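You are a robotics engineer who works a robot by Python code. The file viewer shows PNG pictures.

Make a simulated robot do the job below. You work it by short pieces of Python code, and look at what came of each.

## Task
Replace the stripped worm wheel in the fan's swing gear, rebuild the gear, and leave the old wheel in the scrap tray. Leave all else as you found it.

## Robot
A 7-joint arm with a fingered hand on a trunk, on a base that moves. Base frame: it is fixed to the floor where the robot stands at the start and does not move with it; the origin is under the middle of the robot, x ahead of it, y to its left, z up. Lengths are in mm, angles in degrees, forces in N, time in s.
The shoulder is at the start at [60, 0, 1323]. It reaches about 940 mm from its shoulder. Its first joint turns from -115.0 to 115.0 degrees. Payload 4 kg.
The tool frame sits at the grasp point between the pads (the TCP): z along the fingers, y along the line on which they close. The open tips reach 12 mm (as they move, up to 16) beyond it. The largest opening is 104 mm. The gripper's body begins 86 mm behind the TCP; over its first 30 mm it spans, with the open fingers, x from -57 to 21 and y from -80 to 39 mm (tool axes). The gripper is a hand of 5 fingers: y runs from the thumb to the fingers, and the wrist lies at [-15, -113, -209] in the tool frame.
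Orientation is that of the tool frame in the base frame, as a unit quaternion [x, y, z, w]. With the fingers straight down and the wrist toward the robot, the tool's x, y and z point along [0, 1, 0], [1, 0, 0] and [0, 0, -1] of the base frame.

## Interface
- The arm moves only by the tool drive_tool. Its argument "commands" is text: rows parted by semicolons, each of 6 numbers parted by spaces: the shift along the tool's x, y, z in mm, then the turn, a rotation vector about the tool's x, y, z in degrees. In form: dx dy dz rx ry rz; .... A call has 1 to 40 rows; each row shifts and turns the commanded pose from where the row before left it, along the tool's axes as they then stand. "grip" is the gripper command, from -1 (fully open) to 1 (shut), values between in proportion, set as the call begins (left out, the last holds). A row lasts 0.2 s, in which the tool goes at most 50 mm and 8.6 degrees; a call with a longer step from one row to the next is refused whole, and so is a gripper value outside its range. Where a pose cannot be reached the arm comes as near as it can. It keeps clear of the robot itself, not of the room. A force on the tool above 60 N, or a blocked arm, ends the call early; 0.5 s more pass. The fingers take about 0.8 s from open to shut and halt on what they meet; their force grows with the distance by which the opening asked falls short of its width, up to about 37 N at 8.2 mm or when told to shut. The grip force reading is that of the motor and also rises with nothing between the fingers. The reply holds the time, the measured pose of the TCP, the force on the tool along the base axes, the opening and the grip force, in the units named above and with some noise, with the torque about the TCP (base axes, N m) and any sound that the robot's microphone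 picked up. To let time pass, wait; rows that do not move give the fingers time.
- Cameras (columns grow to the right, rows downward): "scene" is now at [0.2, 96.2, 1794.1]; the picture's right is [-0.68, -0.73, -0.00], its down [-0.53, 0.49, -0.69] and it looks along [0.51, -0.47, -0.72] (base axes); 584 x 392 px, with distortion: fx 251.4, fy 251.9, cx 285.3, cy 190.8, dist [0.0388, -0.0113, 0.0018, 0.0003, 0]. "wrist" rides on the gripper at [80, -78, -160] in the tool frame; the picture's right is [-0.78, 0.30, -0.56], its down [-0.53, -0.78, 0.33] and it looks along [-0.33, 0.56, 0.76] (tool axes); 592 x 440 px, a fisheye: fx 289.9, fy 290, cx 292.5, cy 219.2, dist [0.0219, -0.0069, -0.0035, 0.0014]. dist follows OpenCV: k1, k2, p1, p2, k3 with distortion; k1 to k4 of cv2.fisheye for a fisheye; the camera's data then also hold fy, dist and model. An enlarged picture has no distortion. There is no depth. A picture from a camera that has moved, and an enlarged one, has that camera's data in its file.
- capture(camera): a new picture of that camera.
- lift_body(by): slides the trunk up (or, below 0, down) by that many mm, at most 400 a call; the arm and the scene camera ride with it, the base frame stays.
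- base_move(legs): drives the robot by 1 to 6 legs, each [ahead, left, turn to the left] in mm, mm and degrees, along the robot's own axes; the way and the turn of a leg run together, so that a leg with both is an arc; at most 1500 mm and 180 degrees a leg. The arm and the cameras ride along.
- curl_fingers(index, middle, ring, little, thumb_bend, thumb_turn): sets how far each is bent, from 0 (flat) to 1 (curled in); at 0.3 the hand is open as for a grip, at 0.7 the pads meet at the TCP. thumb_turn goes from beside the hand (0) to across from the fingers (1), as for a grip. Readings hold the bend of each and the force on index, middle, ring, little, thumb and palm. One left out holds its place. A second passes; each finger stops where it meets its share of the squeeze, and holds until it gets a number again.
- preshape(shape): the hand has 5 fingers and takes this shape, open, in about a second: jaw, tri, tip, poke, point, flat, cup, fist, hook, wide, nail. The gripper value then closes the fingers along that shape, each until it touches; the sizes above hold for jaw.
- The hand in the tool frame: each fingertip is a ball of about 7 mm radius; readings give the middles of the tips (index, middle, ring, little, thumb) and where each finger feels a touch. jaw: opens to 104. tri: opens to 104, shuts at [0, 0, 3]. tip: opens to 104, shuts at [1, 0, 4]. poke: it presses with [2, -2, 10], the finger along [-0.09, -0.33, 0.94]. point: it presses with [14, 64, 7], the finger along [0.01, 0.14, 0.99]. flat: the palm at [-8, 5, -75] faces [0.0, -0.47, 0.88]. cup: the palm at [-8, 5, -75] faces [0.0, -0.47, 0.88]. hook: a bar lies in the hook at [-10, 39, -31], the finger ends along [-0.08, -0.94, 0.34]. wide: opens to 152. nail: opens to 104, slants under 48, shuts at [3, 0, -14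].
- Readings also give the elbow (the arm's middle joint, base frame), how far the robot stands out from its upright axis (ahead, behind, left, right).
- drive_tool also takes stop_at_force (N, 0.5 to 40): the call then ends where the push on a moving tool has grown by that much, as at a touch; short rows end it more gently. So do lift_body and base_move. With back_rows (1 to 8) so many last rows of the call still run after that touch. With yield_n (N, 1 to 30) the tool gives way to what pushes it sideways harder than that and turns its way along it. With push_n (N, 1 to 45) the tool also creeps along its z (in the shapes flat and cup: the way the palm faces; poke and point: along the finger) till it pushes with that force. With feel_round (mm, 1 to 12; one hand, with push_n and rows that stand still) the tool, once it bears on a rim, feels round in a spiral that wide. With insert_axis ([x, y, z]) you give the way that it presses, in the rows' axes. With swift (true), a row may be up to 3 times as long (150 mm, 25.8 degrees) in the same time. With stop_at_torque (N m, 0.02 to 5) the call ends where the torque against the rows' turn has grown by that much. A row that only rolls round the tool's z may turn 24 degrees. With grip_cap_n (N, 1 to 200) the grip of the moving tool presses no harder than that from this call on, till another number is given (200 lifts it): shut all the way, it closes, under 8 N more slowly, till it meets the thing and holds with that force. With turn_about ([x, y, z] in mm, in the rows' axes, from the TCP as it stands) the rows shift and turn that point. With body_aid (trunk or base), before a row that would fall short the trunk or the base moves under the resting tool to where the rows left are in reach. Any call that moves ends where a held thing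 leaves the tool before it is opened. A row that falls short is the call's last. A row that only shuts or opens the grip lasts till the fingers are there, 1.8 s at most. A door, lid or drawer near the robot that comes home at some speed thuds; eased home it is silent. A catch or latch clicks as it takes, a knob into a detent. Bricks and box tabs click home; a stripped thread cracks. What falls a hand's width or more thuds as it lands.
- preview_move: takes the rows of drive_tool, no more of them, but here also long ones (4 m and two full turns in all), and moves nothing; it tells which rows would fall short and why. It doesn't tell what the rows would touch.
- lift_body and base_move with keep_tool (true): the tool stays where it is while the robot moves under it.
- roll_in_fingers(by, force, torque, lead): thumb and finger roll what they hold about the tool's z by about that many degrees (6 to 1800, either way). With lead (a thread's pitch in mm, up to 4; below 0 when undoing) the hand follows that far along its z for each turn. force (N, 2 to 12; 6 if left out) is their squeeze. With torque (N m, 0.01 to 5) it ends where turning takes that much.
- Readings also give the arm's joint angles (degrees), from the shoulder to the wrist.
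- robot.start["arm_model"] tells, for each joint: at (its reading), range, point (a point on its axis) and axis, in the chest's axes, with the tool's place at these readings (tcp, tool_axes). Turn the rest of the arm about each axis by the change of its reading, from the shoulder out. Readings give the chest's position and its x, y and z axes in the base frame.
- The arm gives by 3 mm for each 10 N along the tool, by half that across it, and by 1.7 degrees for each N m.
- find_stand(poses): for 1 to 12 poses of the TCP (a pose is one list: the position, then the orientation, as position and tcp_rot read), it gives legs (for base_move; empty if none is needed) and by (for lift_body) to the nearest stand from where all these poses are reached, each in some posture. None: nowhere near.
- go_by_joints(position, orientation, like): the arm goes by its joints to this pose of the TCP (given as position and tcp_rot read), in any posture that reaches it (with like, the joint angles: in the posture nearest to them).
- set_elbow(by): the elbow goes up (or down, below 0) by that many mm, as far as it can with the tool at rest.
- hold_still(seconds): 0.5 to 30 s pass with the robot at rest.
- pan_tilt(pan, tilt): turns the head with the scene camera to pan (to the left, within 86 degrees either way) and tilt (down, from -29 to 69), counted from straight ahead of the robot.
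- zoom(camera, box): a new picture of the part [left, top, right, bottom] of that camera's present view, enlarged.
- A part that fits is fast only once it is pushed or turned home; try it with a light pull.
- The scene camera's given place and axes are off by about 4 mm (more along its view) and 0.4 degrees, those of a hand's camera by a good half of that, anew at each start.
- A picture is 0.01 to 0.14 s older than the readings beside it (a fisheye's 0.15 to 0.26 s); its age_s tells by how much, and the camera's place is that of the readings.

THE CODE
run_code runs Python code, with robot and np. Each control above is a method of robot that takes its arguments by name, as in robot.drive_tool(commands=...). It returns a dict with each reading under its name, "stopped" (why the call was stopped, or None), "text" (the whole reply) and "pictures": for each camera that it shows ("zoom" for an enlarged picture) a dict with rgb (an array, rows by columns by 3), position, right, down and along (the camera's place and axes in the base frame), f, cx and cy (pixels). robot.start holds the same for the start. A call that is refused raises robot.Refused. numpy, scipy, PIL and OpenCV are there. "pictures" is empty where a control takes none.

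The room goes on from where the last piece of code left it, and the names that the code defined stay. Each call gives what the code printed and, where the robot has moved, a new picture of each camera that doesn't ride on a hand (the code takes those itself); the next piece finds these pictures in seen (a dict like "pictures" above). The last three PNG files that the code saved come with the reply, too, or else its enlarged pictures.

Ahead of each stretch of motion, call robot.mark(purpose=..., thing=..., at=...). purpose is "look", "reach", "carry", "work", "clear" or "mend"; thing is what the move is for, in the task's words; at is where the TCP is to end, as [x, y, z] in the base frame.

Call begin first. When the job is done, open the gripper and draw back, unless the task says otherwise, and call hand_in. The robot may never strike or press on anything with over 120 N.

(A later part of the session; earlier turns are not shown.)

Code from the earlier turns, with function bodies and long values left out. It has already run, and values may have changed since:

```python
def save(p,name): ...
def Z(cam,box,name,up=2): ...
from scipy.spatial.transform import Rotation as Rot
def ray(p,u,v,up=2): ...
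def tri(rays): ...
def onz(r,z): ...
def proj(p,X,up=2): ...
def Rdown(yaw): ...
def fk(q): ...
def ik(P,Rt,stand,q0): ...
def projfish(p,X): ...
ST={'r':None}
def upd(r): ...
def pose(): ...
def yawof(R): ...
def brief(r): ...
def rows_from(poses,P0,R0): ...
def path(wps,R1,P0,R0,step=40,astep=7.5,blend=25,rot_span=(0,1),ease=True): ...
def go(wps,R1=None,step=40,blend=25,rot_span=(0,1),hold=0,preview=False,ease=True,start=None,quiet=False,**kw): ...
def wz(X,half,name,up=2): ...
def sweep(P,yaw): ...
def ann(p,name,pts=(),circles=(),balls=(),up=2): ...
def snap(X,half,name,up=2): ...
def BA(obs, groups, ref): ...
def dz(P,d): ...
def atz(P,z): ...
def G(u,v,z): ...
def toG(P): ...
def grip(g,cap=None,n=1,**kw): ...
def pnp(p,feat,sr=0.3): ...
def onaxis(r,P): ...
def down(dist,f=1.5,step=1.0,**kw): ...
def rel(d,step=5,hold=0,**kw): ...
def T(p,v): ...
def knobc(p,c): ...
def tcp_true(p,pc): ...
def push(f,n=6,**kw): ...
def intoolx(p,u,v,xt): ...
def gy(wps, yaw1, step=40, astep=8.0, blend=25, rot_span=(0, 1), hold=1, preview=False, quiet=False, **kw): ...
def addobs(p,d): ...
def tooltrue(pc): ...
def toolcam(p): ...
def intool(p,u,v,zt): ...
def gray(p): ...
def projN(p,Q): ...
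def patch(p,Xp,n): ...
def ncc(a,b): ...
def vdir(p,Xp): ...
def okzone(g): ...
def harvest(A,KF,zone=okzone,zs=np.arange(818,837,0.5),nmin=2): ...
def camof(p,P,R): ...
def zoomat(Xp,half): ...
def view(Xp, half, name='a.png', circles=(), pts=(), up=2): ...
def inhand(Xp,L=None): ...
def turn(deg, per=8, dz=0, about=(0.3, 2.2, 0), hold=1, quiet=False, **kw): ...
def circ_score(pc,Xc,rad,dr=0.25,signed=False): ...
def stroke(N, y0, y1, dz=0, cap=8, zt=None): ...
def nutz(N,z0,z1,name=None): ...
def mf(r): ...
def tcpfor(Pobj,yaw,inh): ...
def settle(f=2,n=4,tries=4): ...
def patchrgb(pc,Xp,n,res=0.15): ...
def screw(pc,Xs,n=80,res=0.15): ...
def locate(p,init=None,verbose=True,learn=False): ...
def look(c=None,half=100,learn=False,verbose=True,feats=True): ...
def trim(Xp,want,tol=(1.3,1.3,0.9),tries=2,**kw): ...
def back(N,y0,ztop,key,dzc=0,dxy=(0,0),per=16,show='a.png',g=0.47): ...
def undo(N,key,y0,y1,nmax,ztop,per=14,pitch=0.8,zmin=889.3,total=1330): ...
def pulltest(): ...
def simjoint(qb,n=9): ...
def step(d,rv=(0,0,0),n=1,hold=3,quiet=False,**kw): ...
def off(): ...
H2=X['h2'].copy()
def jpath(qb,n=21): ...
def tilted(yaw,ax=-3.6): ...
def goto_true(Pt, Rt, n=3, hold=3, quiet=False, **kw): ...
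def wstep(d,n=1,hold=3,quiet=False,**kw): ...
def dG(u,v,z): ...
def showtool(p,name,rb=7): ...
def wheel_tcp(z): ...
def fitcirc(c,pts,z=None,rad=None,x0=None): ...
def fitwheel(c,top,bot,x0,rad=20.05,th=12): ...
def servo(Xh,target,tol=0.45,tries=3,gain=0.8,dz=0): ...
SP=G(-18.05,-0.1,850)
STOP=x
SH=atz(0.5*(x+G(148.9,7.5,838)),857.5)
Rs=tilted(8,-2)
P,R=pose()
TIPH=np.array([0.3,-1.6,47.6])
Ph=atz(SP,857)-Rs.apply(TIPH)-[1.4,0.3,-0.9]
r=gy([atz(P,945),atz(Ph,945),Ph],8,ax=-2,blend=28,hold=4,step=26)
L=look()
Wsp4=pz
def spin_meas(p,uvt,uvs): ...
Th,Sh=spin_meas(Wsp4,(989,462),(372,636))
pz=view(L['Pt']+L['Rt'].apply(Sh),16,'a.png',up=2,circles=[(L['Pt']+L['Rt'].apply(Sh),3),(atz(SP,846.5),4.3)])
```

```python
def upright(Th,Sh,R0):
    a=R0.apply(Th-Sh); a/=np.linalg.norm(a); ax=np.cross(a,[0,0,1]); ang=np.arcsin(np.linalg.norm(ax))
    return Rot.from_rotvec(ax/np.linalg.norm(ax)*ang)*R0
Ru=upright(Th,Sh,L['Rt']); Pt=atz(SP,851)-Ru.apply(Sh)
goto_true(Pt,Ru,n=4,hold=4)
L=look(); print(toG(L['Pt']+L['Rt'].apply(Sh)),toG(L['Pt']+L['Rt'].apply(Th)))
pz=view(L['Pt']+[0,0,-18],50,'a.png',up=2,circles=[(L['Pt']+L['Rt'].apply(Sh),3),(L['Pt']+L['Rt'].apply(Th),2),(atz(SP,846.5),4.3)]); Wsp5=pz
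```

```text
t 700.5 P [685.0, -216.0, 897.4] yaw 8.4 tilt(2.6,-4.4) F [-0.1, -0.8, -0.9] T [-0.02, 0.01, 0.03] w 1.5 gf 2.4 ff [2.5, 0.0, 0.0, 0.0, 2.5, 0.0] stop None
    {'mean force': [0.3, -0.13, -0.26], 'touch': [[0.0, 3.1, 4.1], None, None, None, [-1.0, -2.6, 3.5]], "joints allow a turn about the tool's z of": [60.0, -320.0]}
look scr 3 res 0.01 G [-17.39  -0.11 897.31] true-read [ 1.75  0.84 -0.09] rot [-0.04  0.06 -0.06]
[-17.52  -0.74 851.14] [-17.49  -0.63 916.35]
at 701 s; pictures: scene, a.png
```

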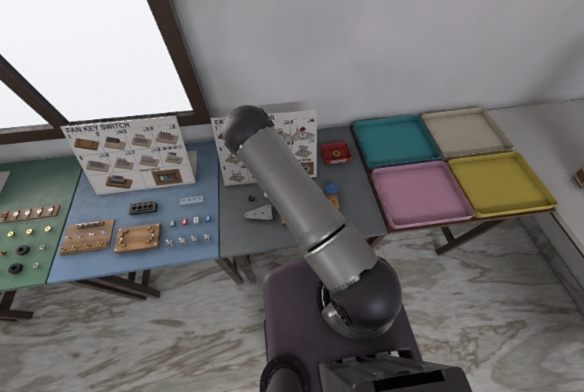

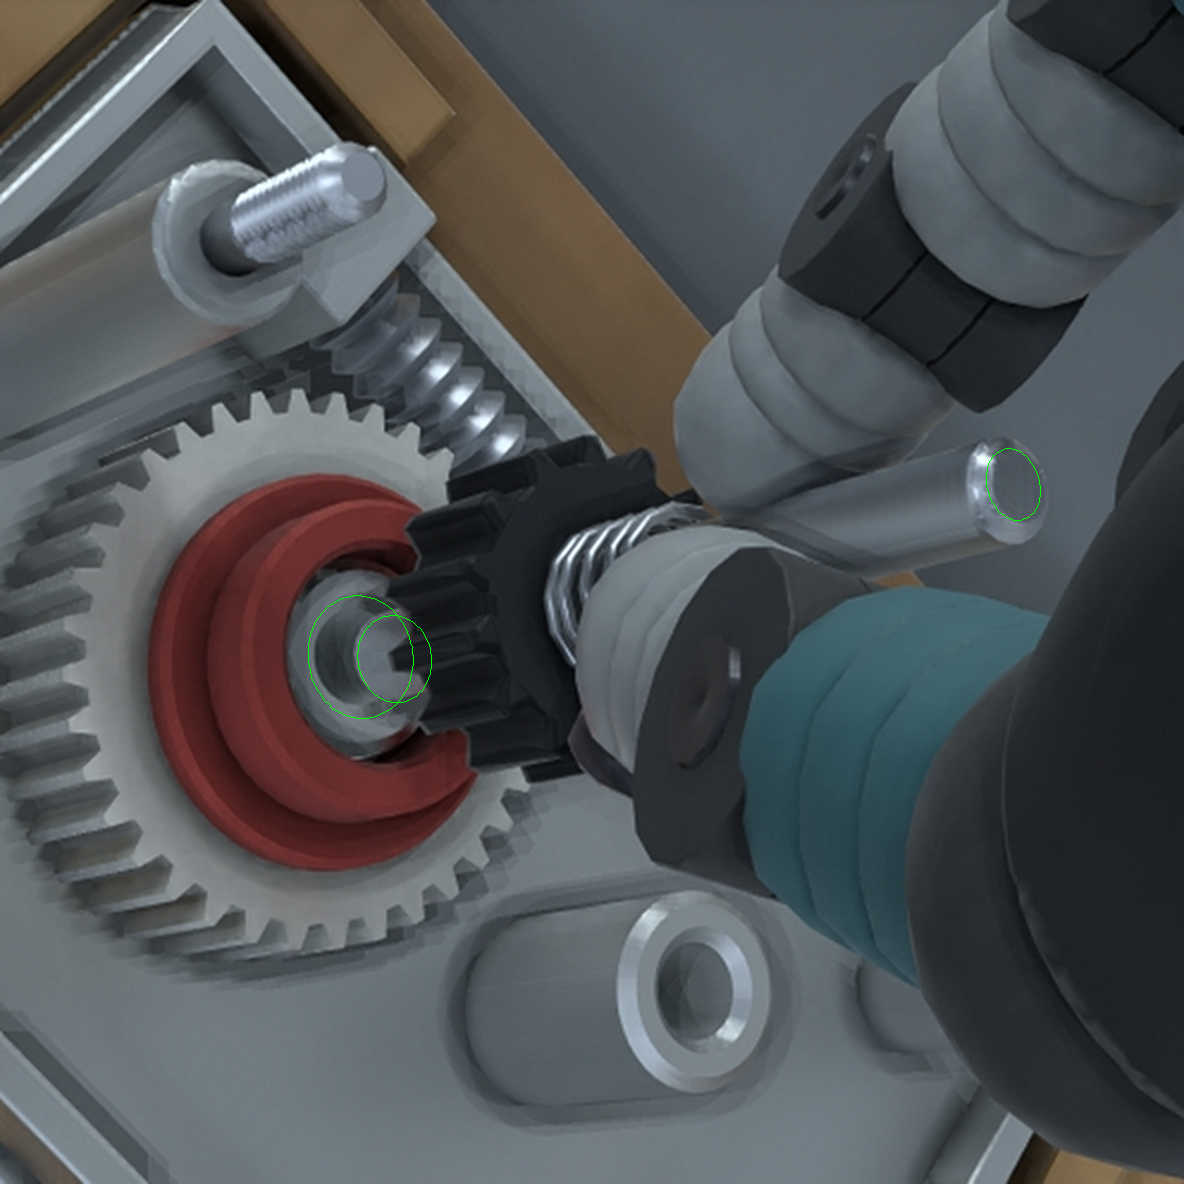

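```python
P,R=pose()
ds=[dG(-0.4,0.5,-2)]+[dG(0,0,-1.5)]*5
rows=['%.3f %.3f %.3f 0 0 0'%tuple(R.inv().apply(d)) for d in ds]+['0 0 0 0 0 0']*3
r=upd(robot.drive_tool(commands='; '.join(rows),stop_at_force=2.5)); brief(r)
L=look(); print(toG(L['Pt']+L['Rt'].apply(Sh)),toG(L['Pt']+L['Rt'].apply(Th)))
pz=view(L['Pt']+[0,0,-18],50,'a.png',up=2,circles=[(L['Pt']+L['Rt'].apply(Sh),3),(L['Pt']+L['Rt'].apply(Th),2),(atz(SP,846.5),4.3)])
```

```text
t 702.5 P [684.4, -214.5, 889.9] yaw 8.4 tilt(2.6,-4.4) F [-1.0, 0.0, -1.0] T [0.02, 0.01, -0.02] w 1.4 gf 3.0 ff [2.4, 0.1, 0.1, 0.0, 2.6, 0.0] stop None
    {'mean force': [0.08, 0.35, -0.16], 'touch': [[-0.8, 3.7, 4.0], None, None, None, [-0.8, -1.4, 3.0]], "joints allow a turn about the tool's z of": [60.0, -320.0]}
look scr 3 res 0.01 G [-17.86   0.   888.41] true-read [ 2.53 -0.22 -1.49] rot [-0.05  0.05 -0.07]
[-17.99  -0.61 842.24] [-17.96  -0.52 907.46]
at 703 s; pictures: scene, a.png
```

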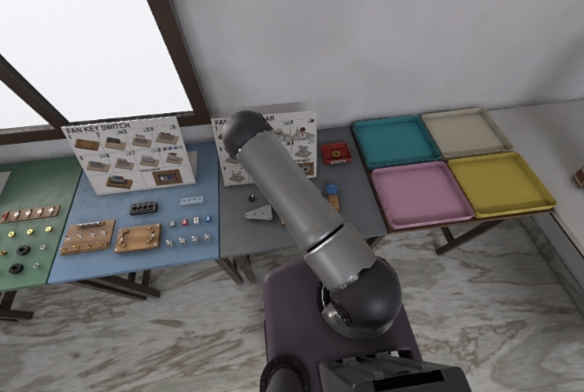

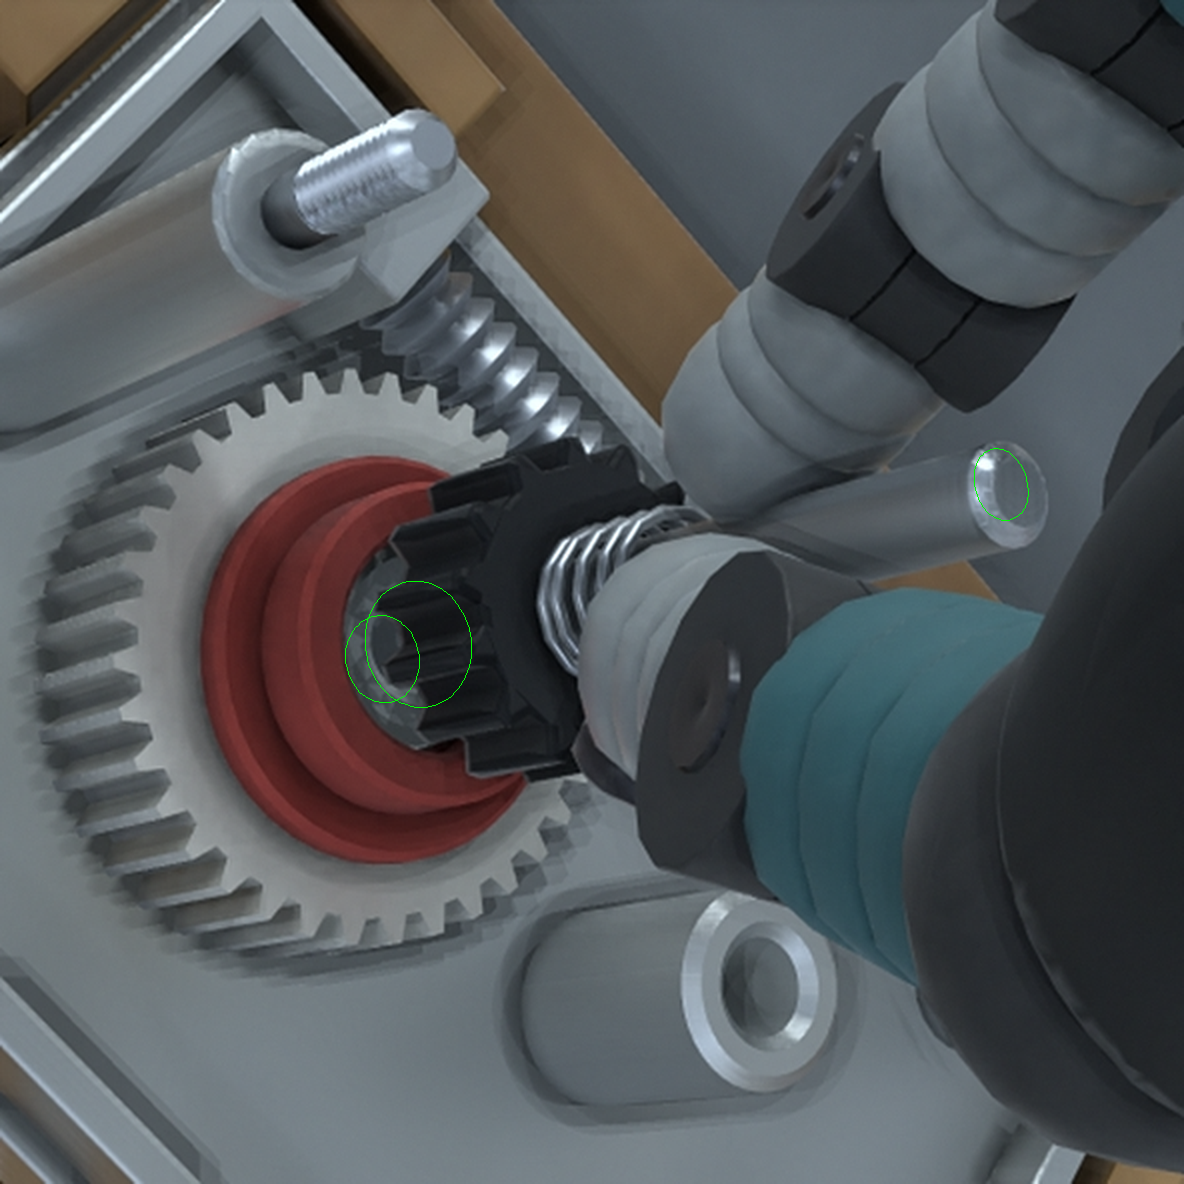

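```python
r=wstep(dG(-0.3,0.5,-8.6),n=5,hold=3,stop_at_force=2.5)
L=look(); print(toG(L['Pt']+L['Rt'].apply(Th)))
robot.mark(purpose='clear',thing='spindle with spring',at=ST['r']['position'])
r=upd(robot.drive_tool(commands='0 0 0 0 0 0; 0 0 0 0 0 0; 0 0 0 0 0 0',grip=0.4)); brief(r)
L=look()
pz=view(L['Pt']+[0,0,-10],50,'a.png',up=2,circles=[(atz(SP,899.8),2),(atz(SP,860),10.1)]); Wsp6=pz
```

```text
t 704.5 P [685.8, -214.9, 880.1] yaw 8.4 tilt(2.6,-4.4) F [0.0, -0.9, 0.7] T [-0.01, 0.01, 0.0] w 1.0 gf 2.5 ff [2.8, 0.0, 0.0, 0.0, 2.7, 0.0] stop None
    {'mean force': [0.04, 0.17, 0.91], 'touch': [[0.4, 2.9, 3.8], None, None, None, [0.1, -2.2, 4.3]], "joints allow a turn about the tool's z of": [60.0, -330.0]}
look scr 3 res 0.01 G [-18.56   0.56 880.16] true-read [1.79 0.8  0.06] rot [-0.02  0.03 -0.05]
[-18.65   0.03 899.21]
t 706.2 P [685.7, -215.0, 879.7] yaw 8.4 tilt(2.6,-4.4) F [-0.6, 0.7, 0.1] T [0.0, -0.02, 0.02] w 29.9 gf 0.1 ff [0.1, 0.0, 0.0, 0.0, 0.0, 0.1] stop None
    {'mean force': [0.13, 0.08, 0.48], "joints allow a turn about the tool's z of": [60.0, -330.0]}
look scr 3 res 0.01 G [-18.47   0.36 879.75] true-read [1.67 0.83 0.05] rot [-0.04  0.05 -0.06]
at 706 s; pictures: scene, a.png
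```

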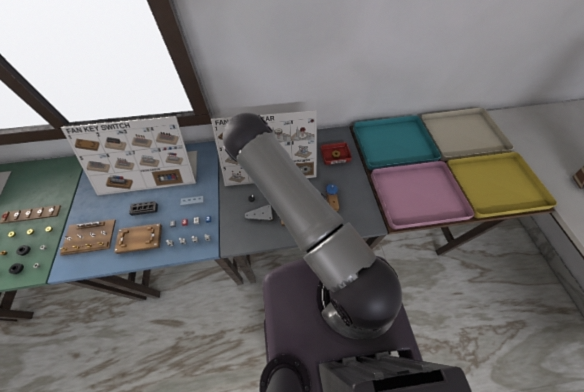

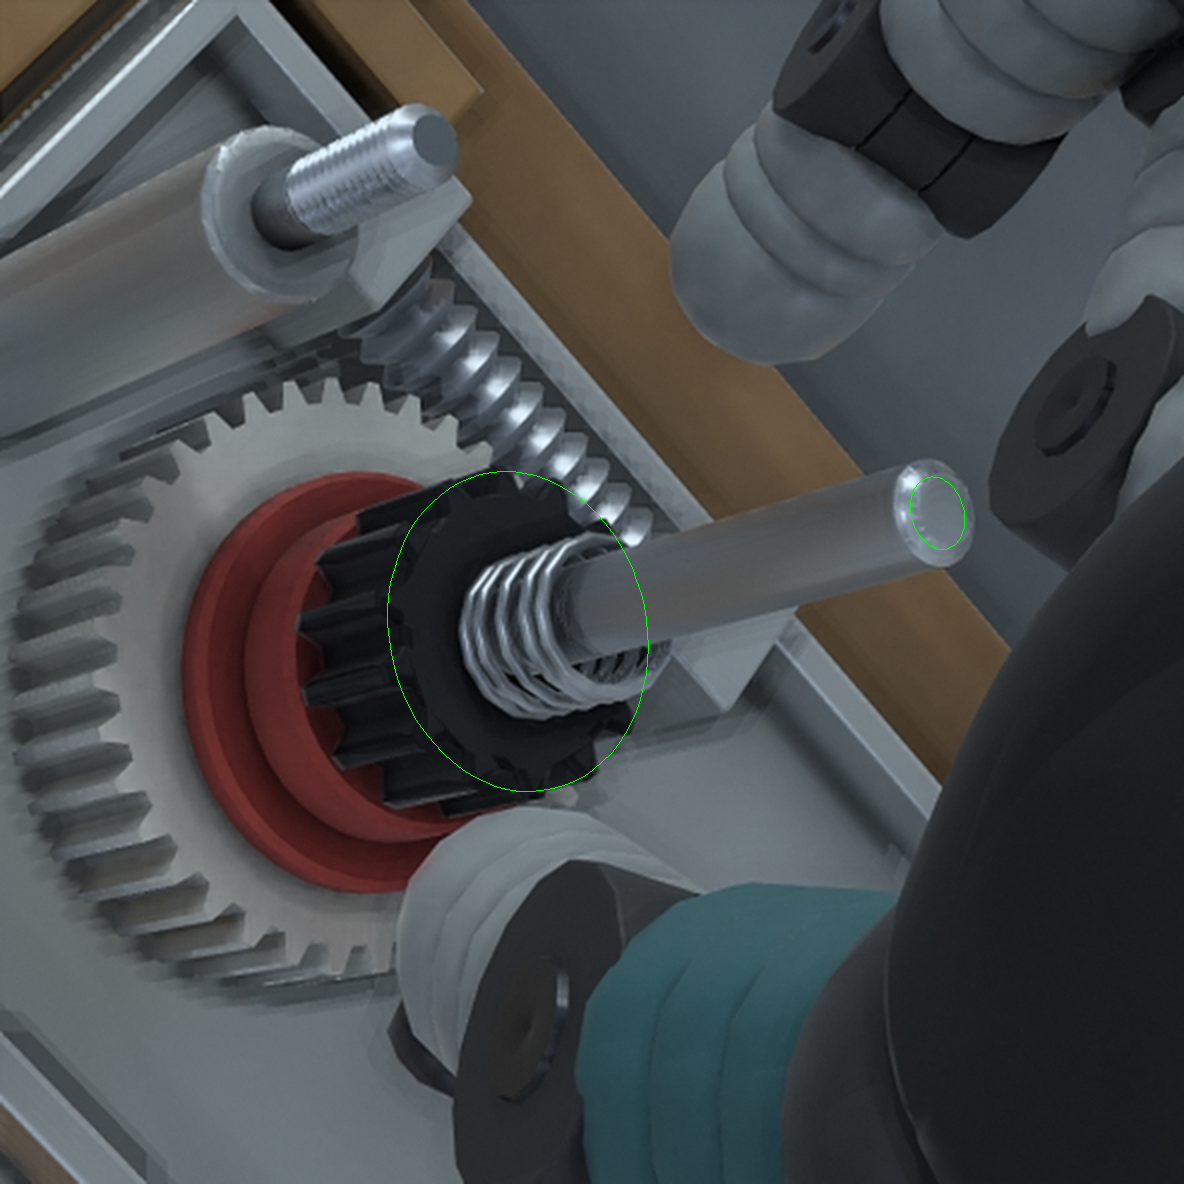

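```python
P,R=pose()
Ph=atz(H2,895)
robot.mark(purpose='reach',thing='blue gear',at=list(atz(H2,838)))
r=gy([atz(P,928),atz(Ph,928),Ph],77,ax=-1.2,blend=28,hold=1,rot_span=(0.15,1))
r=upd(robot.preshape(shape='tri'))
r=upd(robot.drive_tool(commands='0 0 8 0 0 0; 0 0 10 0 0 0; 0 0 7 0 0 0; 0 0 0 0 0 0; 0 0 0 0 0 0; 0 0 0 0 0 0',grip=-0.28)); brief(r); print(r['fingertips'],r['joint angles'])
L=look()
pz=view(atz(H2,845),65,'a.png',up=2,circles=[(atz(H2,837.2),25.8),(atz(H2,863.5),3)]); Wg2=pz
```

```text
t 709.7 P [726.7, -395.6, 896.4] yaw 77.0 tilt(0.3,1.4) F [-0.4, 1.5, 0.4] T [0.02, 0.01, 0.02] w 29.9 gf 0.0 ff [0.1, 0.1, 0.1, 0.1, 0.0, 0.0] stop None
    {"joints allow a turn about the tool's z of": [300.0, -240.0]}
t 712.2 P [728.2, -396.0, 870.4] yaw 77.0 tilt(0.3,1.4) F [0.6, 0.1, 0.5] T [0.01, 0.02, 0.0] w 66.0 gf 0.1 ff [0.0, 0.1, 0.0, 0.0, 0.0, 0.0] stop None
    {'mean force': [0.01, -0.09, -0.01], "joints allow a turn about the tool's z of": [290.0, -240.0]}
[[9.1, 40.8, 3.9], [-9.0, 40.7, 4.2], [-24.7, -6.7, -55.7], [-36.1, -7.6, -62.0], [-0.6, -40.5, 3.0]] [3.9, 92.2, -43.8, 64.1, -91.6, -82.0, 24.7]
look scr 4 res 0.07 G [151.47  69.08 869.59] true-read [ 1.92  3.58 -0.81] rot [-0.01  0.08 -0.1 ]
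at 712 s; pictures: scene, a.png
```

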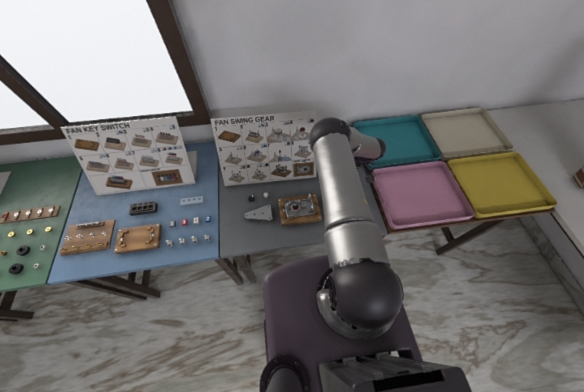

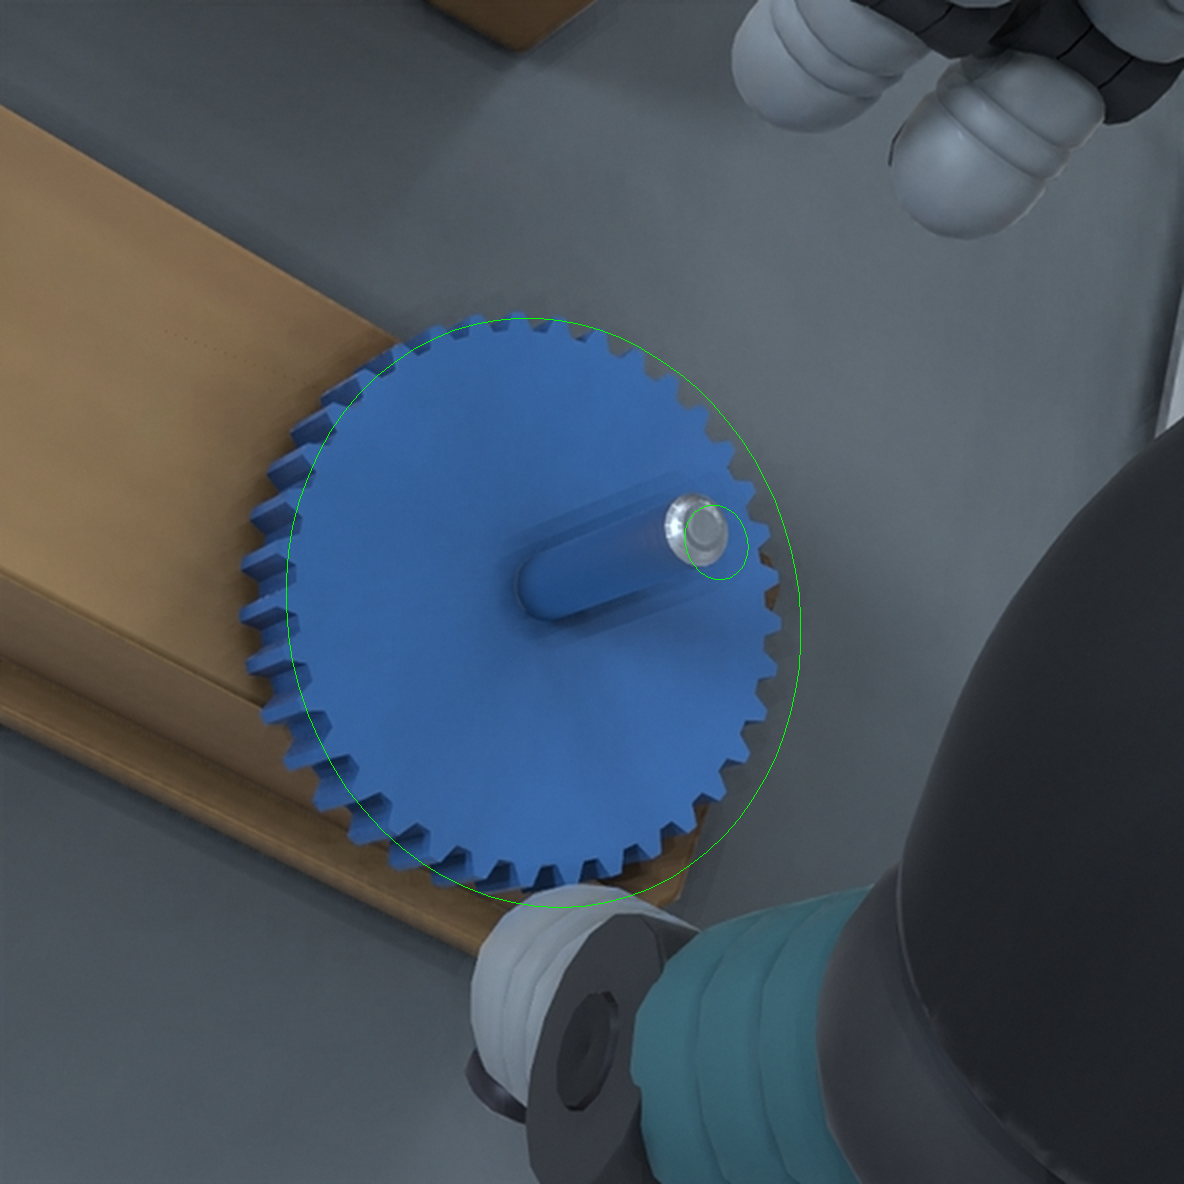

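```python
gt=[(517,314),(558,318),(599,329),(637,348),(674,375),(707,408),(733,444),(755,486),(769,529),(778,575),(780,622),(776,669),(766,716),(748,758),(722,796),(692,830),(655,858),(614,877),(570,887),(526,887),(476,316),(437,327),(399,346),(271,558),(271,607),(276,657),(288,708),(275,510),(287,465),(306,425)]
for z in (835,836,837,838):
    C,rr,e=fitcirc(Wg2['c'],gt,z=z); print(toG(C),round(rr,2),round(e,2),'shaft top z',onaxis(ray(Wg2['c'],703,528),C))
C,rr,e=fitcirc(Wg2['c'],gt,z=837)
ang=np.array([np.degrees(np.arctan2(*(toG(onz(ray(Wg2['c'],*p),837))-toG(C))[1::-1])) for p in gt]); print(np.sort(ang).round(1))
for k in ['Wg0','Wg1','Wo1','Wo2']:
    p=globals()[k]; print(k,p.get('P'),'c' in p)
```

```text
[152.86  66.36 835.  ] 25.68 0.52 shaft top z (np.float64(862.5654337876351), np.float64(0.11766871752912715))
[153.23  65.92 836.  ] 25.55 0.52 shaft top z (np.float64(863.4226699561888), np.float64(0.11705930075373433))
[153.61  65.48 837.  ] 25.42 0.52 shaft top z (np.float64(864.2799061247347), np.float64(0.11644988402447196))
[153.99  65.04 838.  ] 25.29 0.51 shaft top z (np.float64(865.1371422932749), np.float64(0.11584046728948545))
[-175.4 -165.4 -155.7 -146.  -136.4 -126.5 -100.   -91.2  -82.2  -73.2  -64.   -54.9  -45.5   15.5   25.    35.    45.1   55.4   65.3   75.5   85.3
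   95.4  105.4  115.3  125.2  134.7  144.8  154.3  164.6  174.9]
Wg0 [ 679.7 -249.2  858.9] True
Wg1 [ 679.9 -248.5  901.2] True
Wo1 [ 685.3 -222.3  935.8] True
Wo2 [ 685.3 -222.3  935.8] True
at 712 s; pictures: none, as the robot has not moved
```

```python
GC=G(153.4,65.7,836.7)
Rg=tilted(77,-1.0); Pt=GC-Rg.apply([0,0.3,0.2])
goto_true(Pt,Rg,n=5)
L=look(); e=inhand(GC); print(e)
robot.mark(purpose='work',thing='blue gear',at=ST['r']['position'])
d=np.clip(e-[0,0.3,0.2],-2.5,2.5)*0.8
r=upd(robot.drive_tool(commands='%.2f %.2f %.2f 0 0 0; 0 0 0 0 0 0'%tuple(d),grip=1,grip_cap_n=8)); 
r=step([0,0,0],hold=3); print(r['fingertips'])
L=look(); print(inhand(GC))
pz=view(atz(GC,845),65,'a.png',up=2,circles=[(GC,25.4),(atz(GC,864),2)]); Wg3=pz
```

```text
t 713.9 P [724.7, -395.9, 837.5] yaw 76.9 tilt(0.1,0.8) F [-0.3, 0.0, 0.5] T [-0.03, 0.03, 0.02] w 66.0 gf 0.0 ff [0.0, 0.0, 0.1, 0.0, 0.0, 0.0] stop None
    {'mean force': [-0.16, -0.16, -0.14], "joints allow a turn about the tool's z of": [290.0, -240.0]}
look scr 3 res 0.01 G [153.32  66.1  836.9 ] true-read [ 2.2   2.09 -0.6 ] rot [ 0.14 -0.03  0.01]
[ 0.39 -0.11  0.2 ]
t 716.8 P [724.0, -397.0, 838.1] yaw 76.9 tilt(0.1,0.8) F [-0.2, -0.8, 0.0] T [-0.01, 0.01, -0.01] w 42.6 gf 7.8 ff [3.6, 3.7, 0.1, 0.0, 7.4, 0.0] stop None
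    {'mean force': [0.06, 0.08, 0.27], 'touch': [[7.4, 21.8, 3.4], [-6.9, 23.8, 4.2], None, None, [0.2, -24.5, 3.4]], "joints allow a turn about the tool's z of": [290.0, -240.0]}
[[8.6, 26.6, 4.1], [-9.1, 28.9, 3.9], [-24.1, -5.4, -65.0], [-36.5, -6.5, -69.8], [-0.1, -29.5, 2.8]]
look scr 3 res 0.01 G [154.24  66.06 836.96] true-read [ 2.73  2.28 -1.14] rot [ 0.12 -0.04  0.02]
[0.43 0.81 0.28]
at 717 s; pictures: scene, a.png
```

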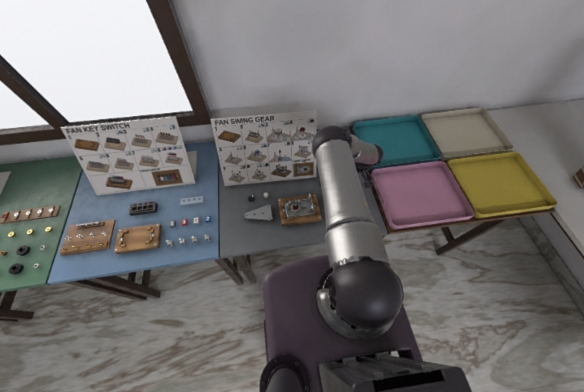

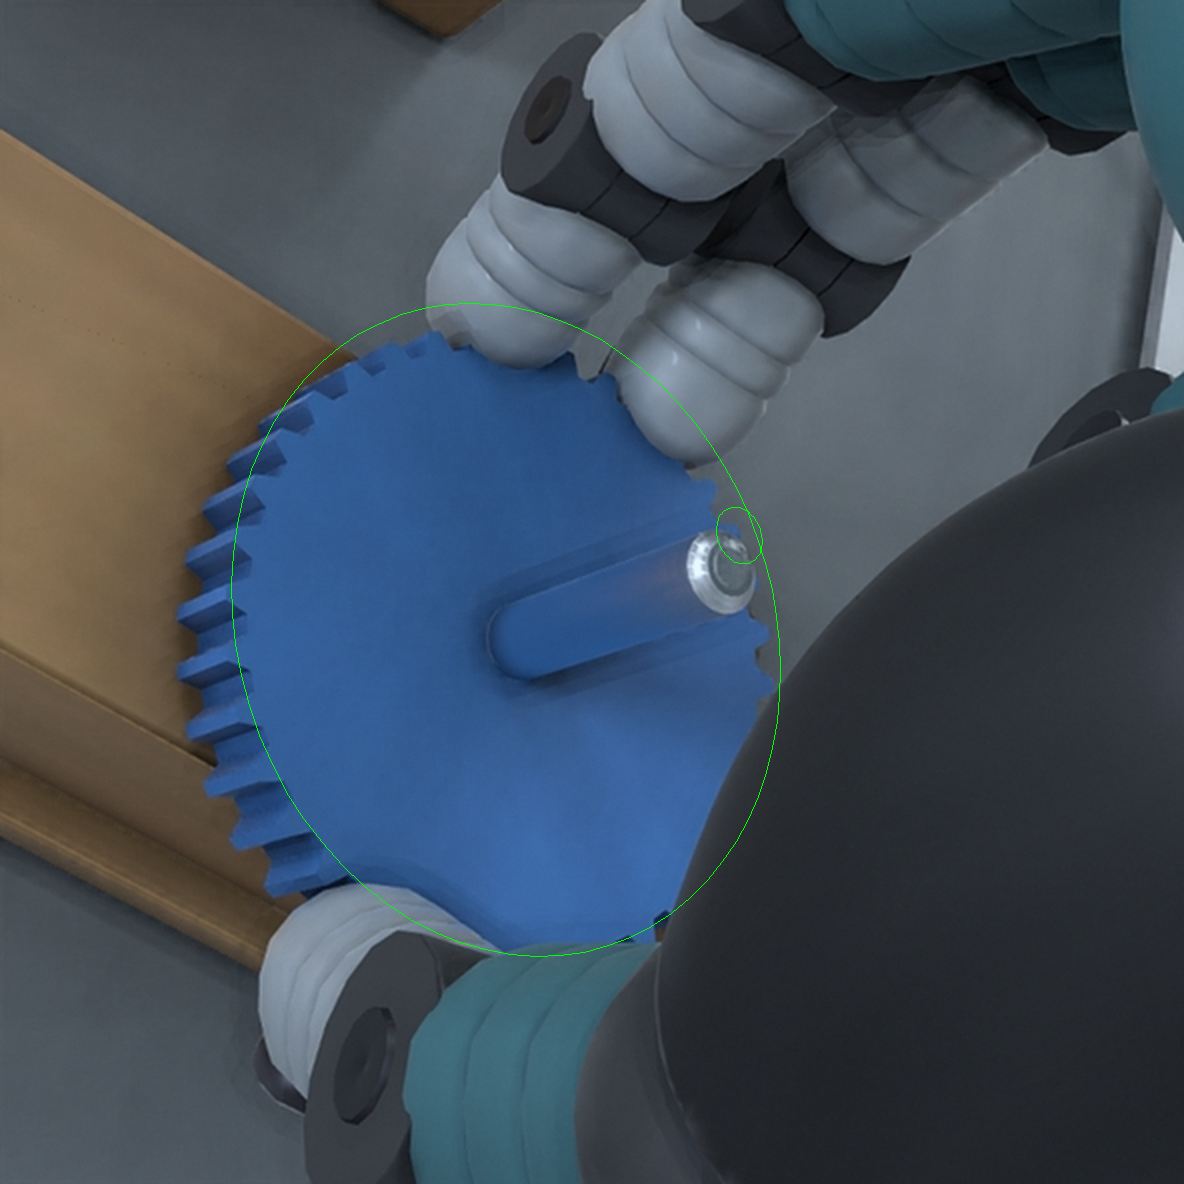

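```python
GE=G(17.0,-0.05,850)
P,R=pose()
GS=np.array([0.3,-1.3,24]); Rg=tilted(-8.6,-1.0)
Ph=atz(GE,860)-Rg.apply(GS)-[1.4,0.3,-0.9]
robot.mark(purpose='carry',thing='blue gear',at=list(atz(Ph,859)))
r=wstep([0,0,18],n=4,hold=0,stop_at_force=4)
P,R=pose()
r=gy([atz(P,930),atz(Ph,930),Ph],-8.6,ax=-1.0,blend=25,hold=3,step=30,rot_span=(0.05,0.75))
print(r['joint angles'])
L=look()
pz=view(L['Pt']+[0,0,-5],65,'a.png',up=2,circles=[(L['Pt']+L['Rt'].apply([0.3,-1.3,0.3]),25.4),(atz(SP,860),10.1)]); Wg4=pz
```

```text
t 718.2 P [724.9, -394.8, 855.1] yaw 76.9 tilt(0.1,0.8) F [-0.5, -0.3, -0.5] T [-0.02, 0.02, 0.02] w 42.6 gf 7.9 ff [3.6, 3.6, 0.1, 0.1, 7.3, 0.0] stop None
    {'touch': [[7.6, 22.0, 3.5], [-6.6, 23.9, 4.0], None, None, [0.4, -24.0, 3.5]], "joints allow a turn about the tool's z of": [290.0, -240.0]}
t 722.8 P [680.1, -250.1, 885.5] yaw -8.4 tilt(1.1,-0.1) F [-0.5, -1.4, -0.4] T [0.02, 0.01, 0.03] w 42.6 gf 7.9 ff [3.3, 4.2, 0.1, 0.0, 7.4, 0.0] stop None
    {'mean force': [-0.02, -0.09, -0.78], 'touch': [[7.3, 21.3, 4.5], [-6.2, 24.4, 3.7], None, None, [0.0, -24.6, 4.5]], "joints allow a turn about the tool's z of": [220.0, -340.0]}
[-25.2, 76.7, -25.5, 116.8, -11.6, -49.0, 37.2]
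look scr 3 res 0.02 G [ 18.9   -0.11 885.3 ] true-read [ 1.26 -0.95 -0.2 ] rot [-0.09  0.09 -0.07]
at 723 s; pictures: scene, a.png
```

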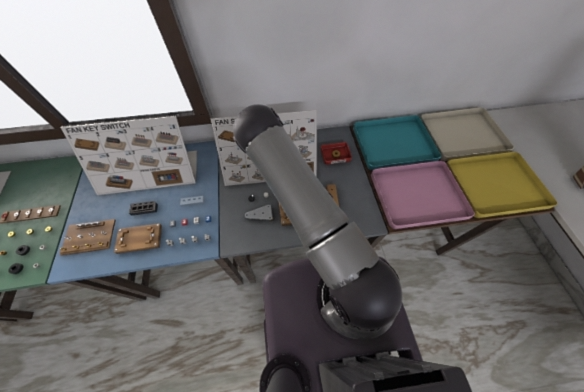

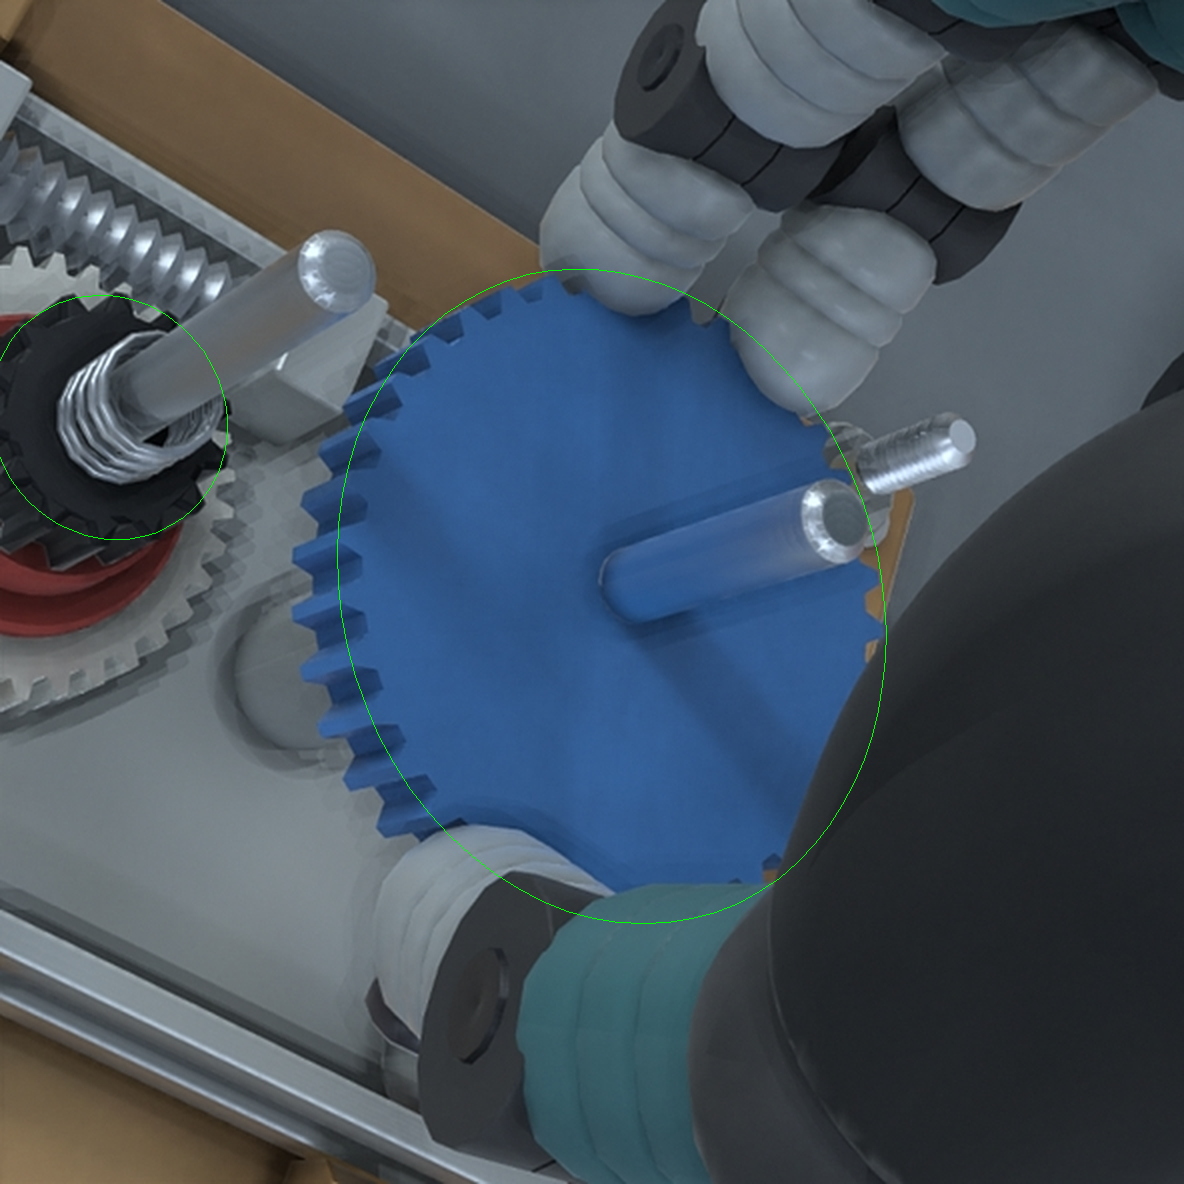

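```python
c=Wg4['c']; zt=L['Pt'][2]-0.3
B=onz(ray(c,634,585),zt); T=onz(ray(c,841,520),zt+27.2); print('base',toG(B),'top',toG(T),inhand(B),inhand(T))
bt=[(293,557),(293,614),(301,673),(319,729),(343,780),(378,830),(301,503),(319,453),(343,408),(374,369)]
for dz_ in (5.5,6,6.5):
    Q=np.array([toG(onz(ray(c,*p),zt-dz_))-toG(B) for p in bt]); print(dz_,np.linalg.norm(Q[:,:2],axis=1).round(1),(np.degrees(np.arctan2(Q[:,1],Q[:,0]))%360).round(1))
pz=view(G(-14,0,860),18,'a.png',up=2,circles=[(atz(SP,860),10.1)],pts=[G(-18+11,0,860),G(-18+11,0,851)]); Wpin=pz
```

```text
base [ 18.98  -1.52 885.  ] top [ 18.67  -2.61 912.2 ] [-0.08 -1.41  0.27] [  0.22  -2.   -26.94]
5.5 [26.6 26.7 26.8 26.8 26.8 26.7 26.5 26.2 26.  25.8] [201.1 210.2 219.4 228.4 237.1 246.6 192.1 182.9 173.6 164. ]
6 [26.3 26.4 26.5 26.5 26.5 26.4 26.3 26.  25.9 25.7] [200.8 210.  219.4 228.5 237.3 246.9 191.8 182.4 173.  163.3]
6.5 [26.1 26.2 26.3 26.3 26.3 26.2 26.1 25.8 25.7 25.6] [200.6 209.8 219.3 228.5 237.4 247.2 191.4 181.9 172.4 162.6]
at 723 s; pictures: a.png
```

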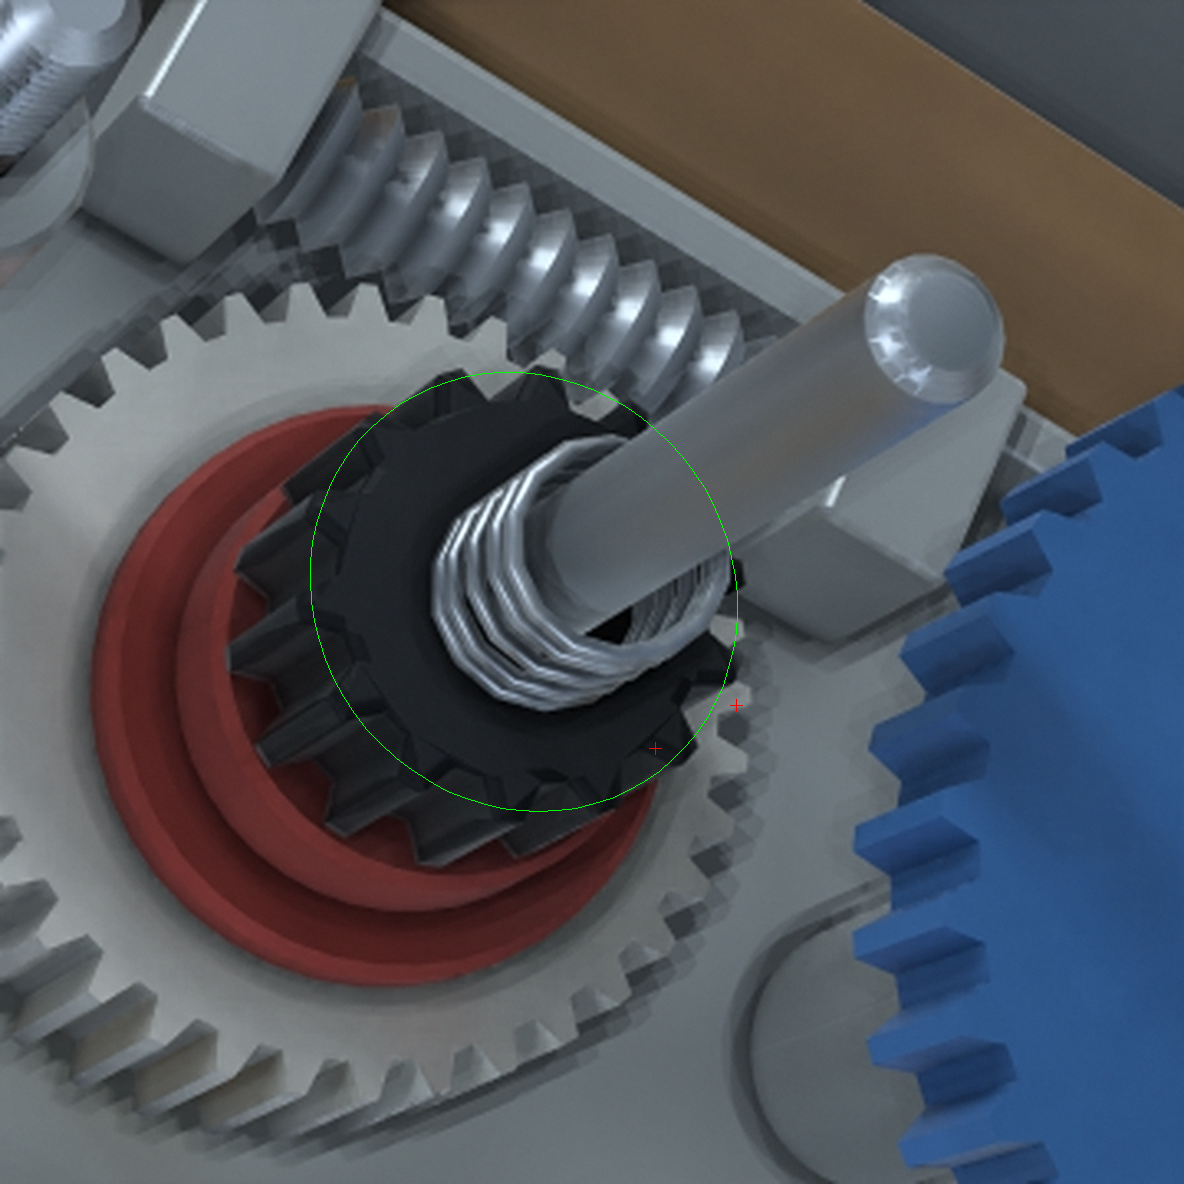

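```python
for p in [(735,672),(690,755),(743,572),(543,367),(455,370),(635,402)]:
    q=toG(onz(ray(Wpin['c'],*p),859.3))-toG(SP); print(np.linalg.norm(q[:2]).round(1),np.degrees(np.arctan2(q[1],q[0])).round(1))
pz=view(L['Pt']+[0,0,0],50,'a.png',up=2,circles=[(G(18.4,-1.9,zt),25.4),(G(18.4,-1.9,zt-6),25.4),(G(18.4,-1.9,zt),3)]); Wg5=pz
```

```text
10.7 9.6
10.6 -15.3
10.9 35.3
10.7 111.2
10.7 134.2
10.9 86.2
at 723 s; pictures: a.png
```

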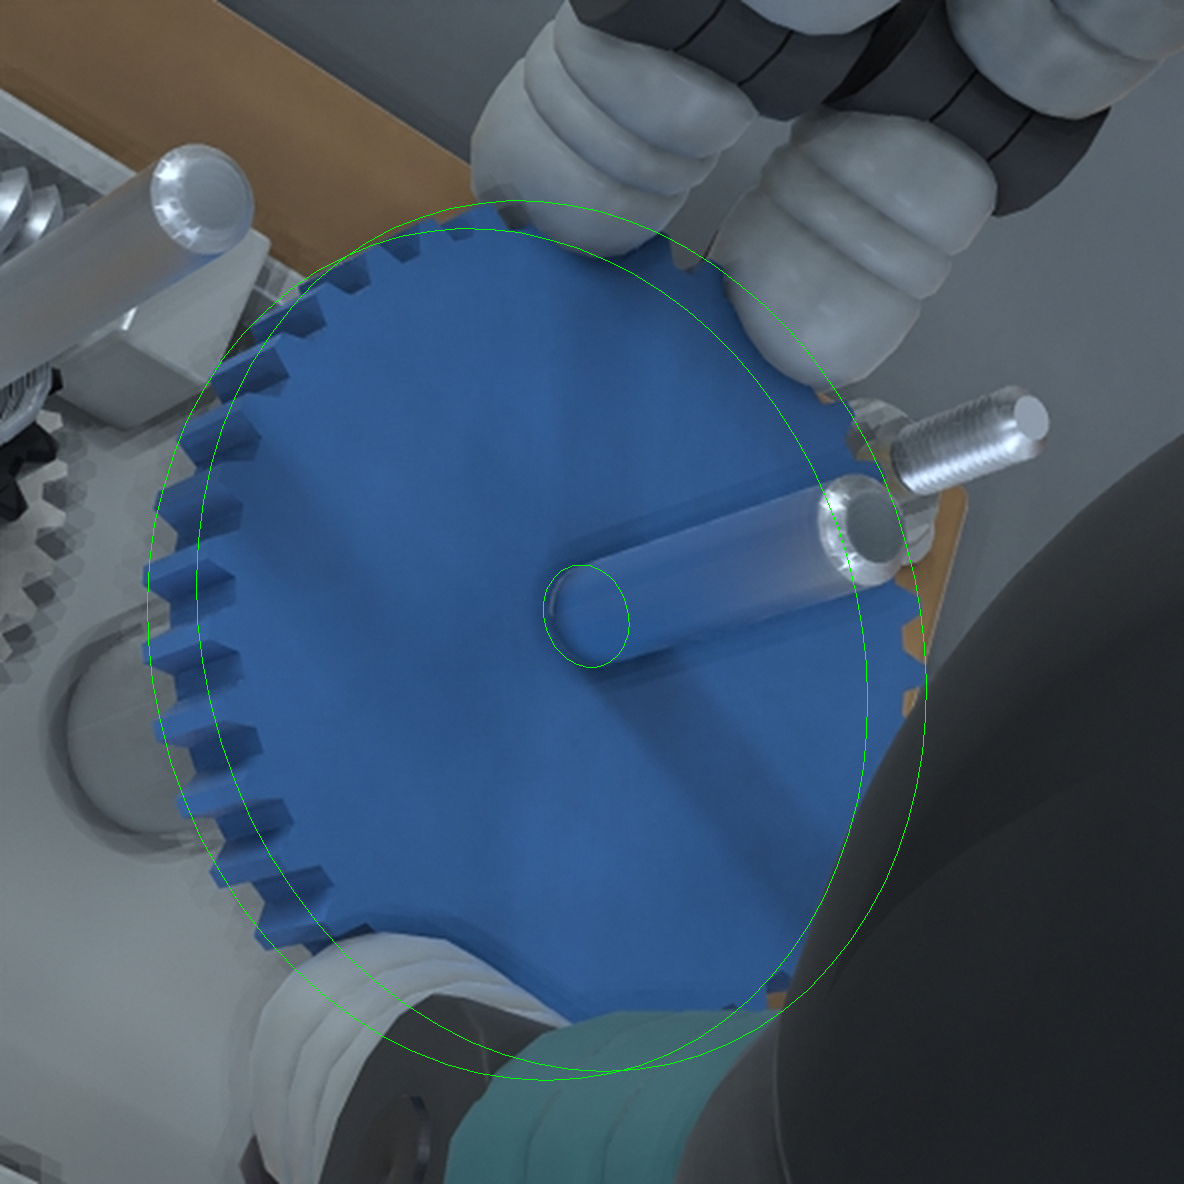

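```python
Bc=G(18.55,-1.8,zt); Tg=inhand(G(18.67,-2.5,zt+27.2)); Bh=inhand(Bc); Sg=Bh+(Bh-Tg)/27.2*23.7; print(Bh,Tg,Sg)
Ru=upright(Tg,Sg,L['Rt']); Pt=atz(GE,853.5)-Ru.apply(Sg)
goto_true(Pt,Ru,n=3,hold=3)
L=look(); print('stub',toG(L['Pt']+L['Rt'].apply(Sg)),'top',toG(L['Pt']+L['Rt'].apply(Tg)))
pz=view(L['Pt']+[0,0,0],55,'a.png',up=2,circles=[(L['Pt']+L['Rt'].apply(Bh),25.4),(L['Pt']+L['Rt'].apply(Tg),2),(L['Pt']+L['Rt'].apply(Bh),3)])
```

```text
[ 0.35 -1.69  0.27] [  0.22  -1.89 -26.94] [ 0.46 -1.52 23.98]
t 724.1 P [682.9, -249.4, 877.9] yaw -8.4 tilt(-0.2,-0.3) F [-0.6, 0.1, 1.4] T [-0.02, 0.01, 0.02] w 42.6 gf 7.8 ff [3.3, 4.2, 0.1, 0.0, 7.6, 0.1] stop None
    {'mean force': [-0.1, -0.03, 0.06], 'touch': [[7.6, 22.5, 3.7], [-7.1, 23.7, 4.3], None, None, [0.3, -23.6, 3.2]], "joints allow a turn about the tool's z of": [210.0, -340.0]}
look scr 3 res 0.01 G [ 17.27   1.71 877.07] true-read [ 0.51 -0.31 -0.83] rot [-0.07  0.08 -0.04]
stub [ 16.99   0.11 853.1 ] top [ 16.85  -0.08 904.01]
at 724 s; pictures: scene, a.png
```

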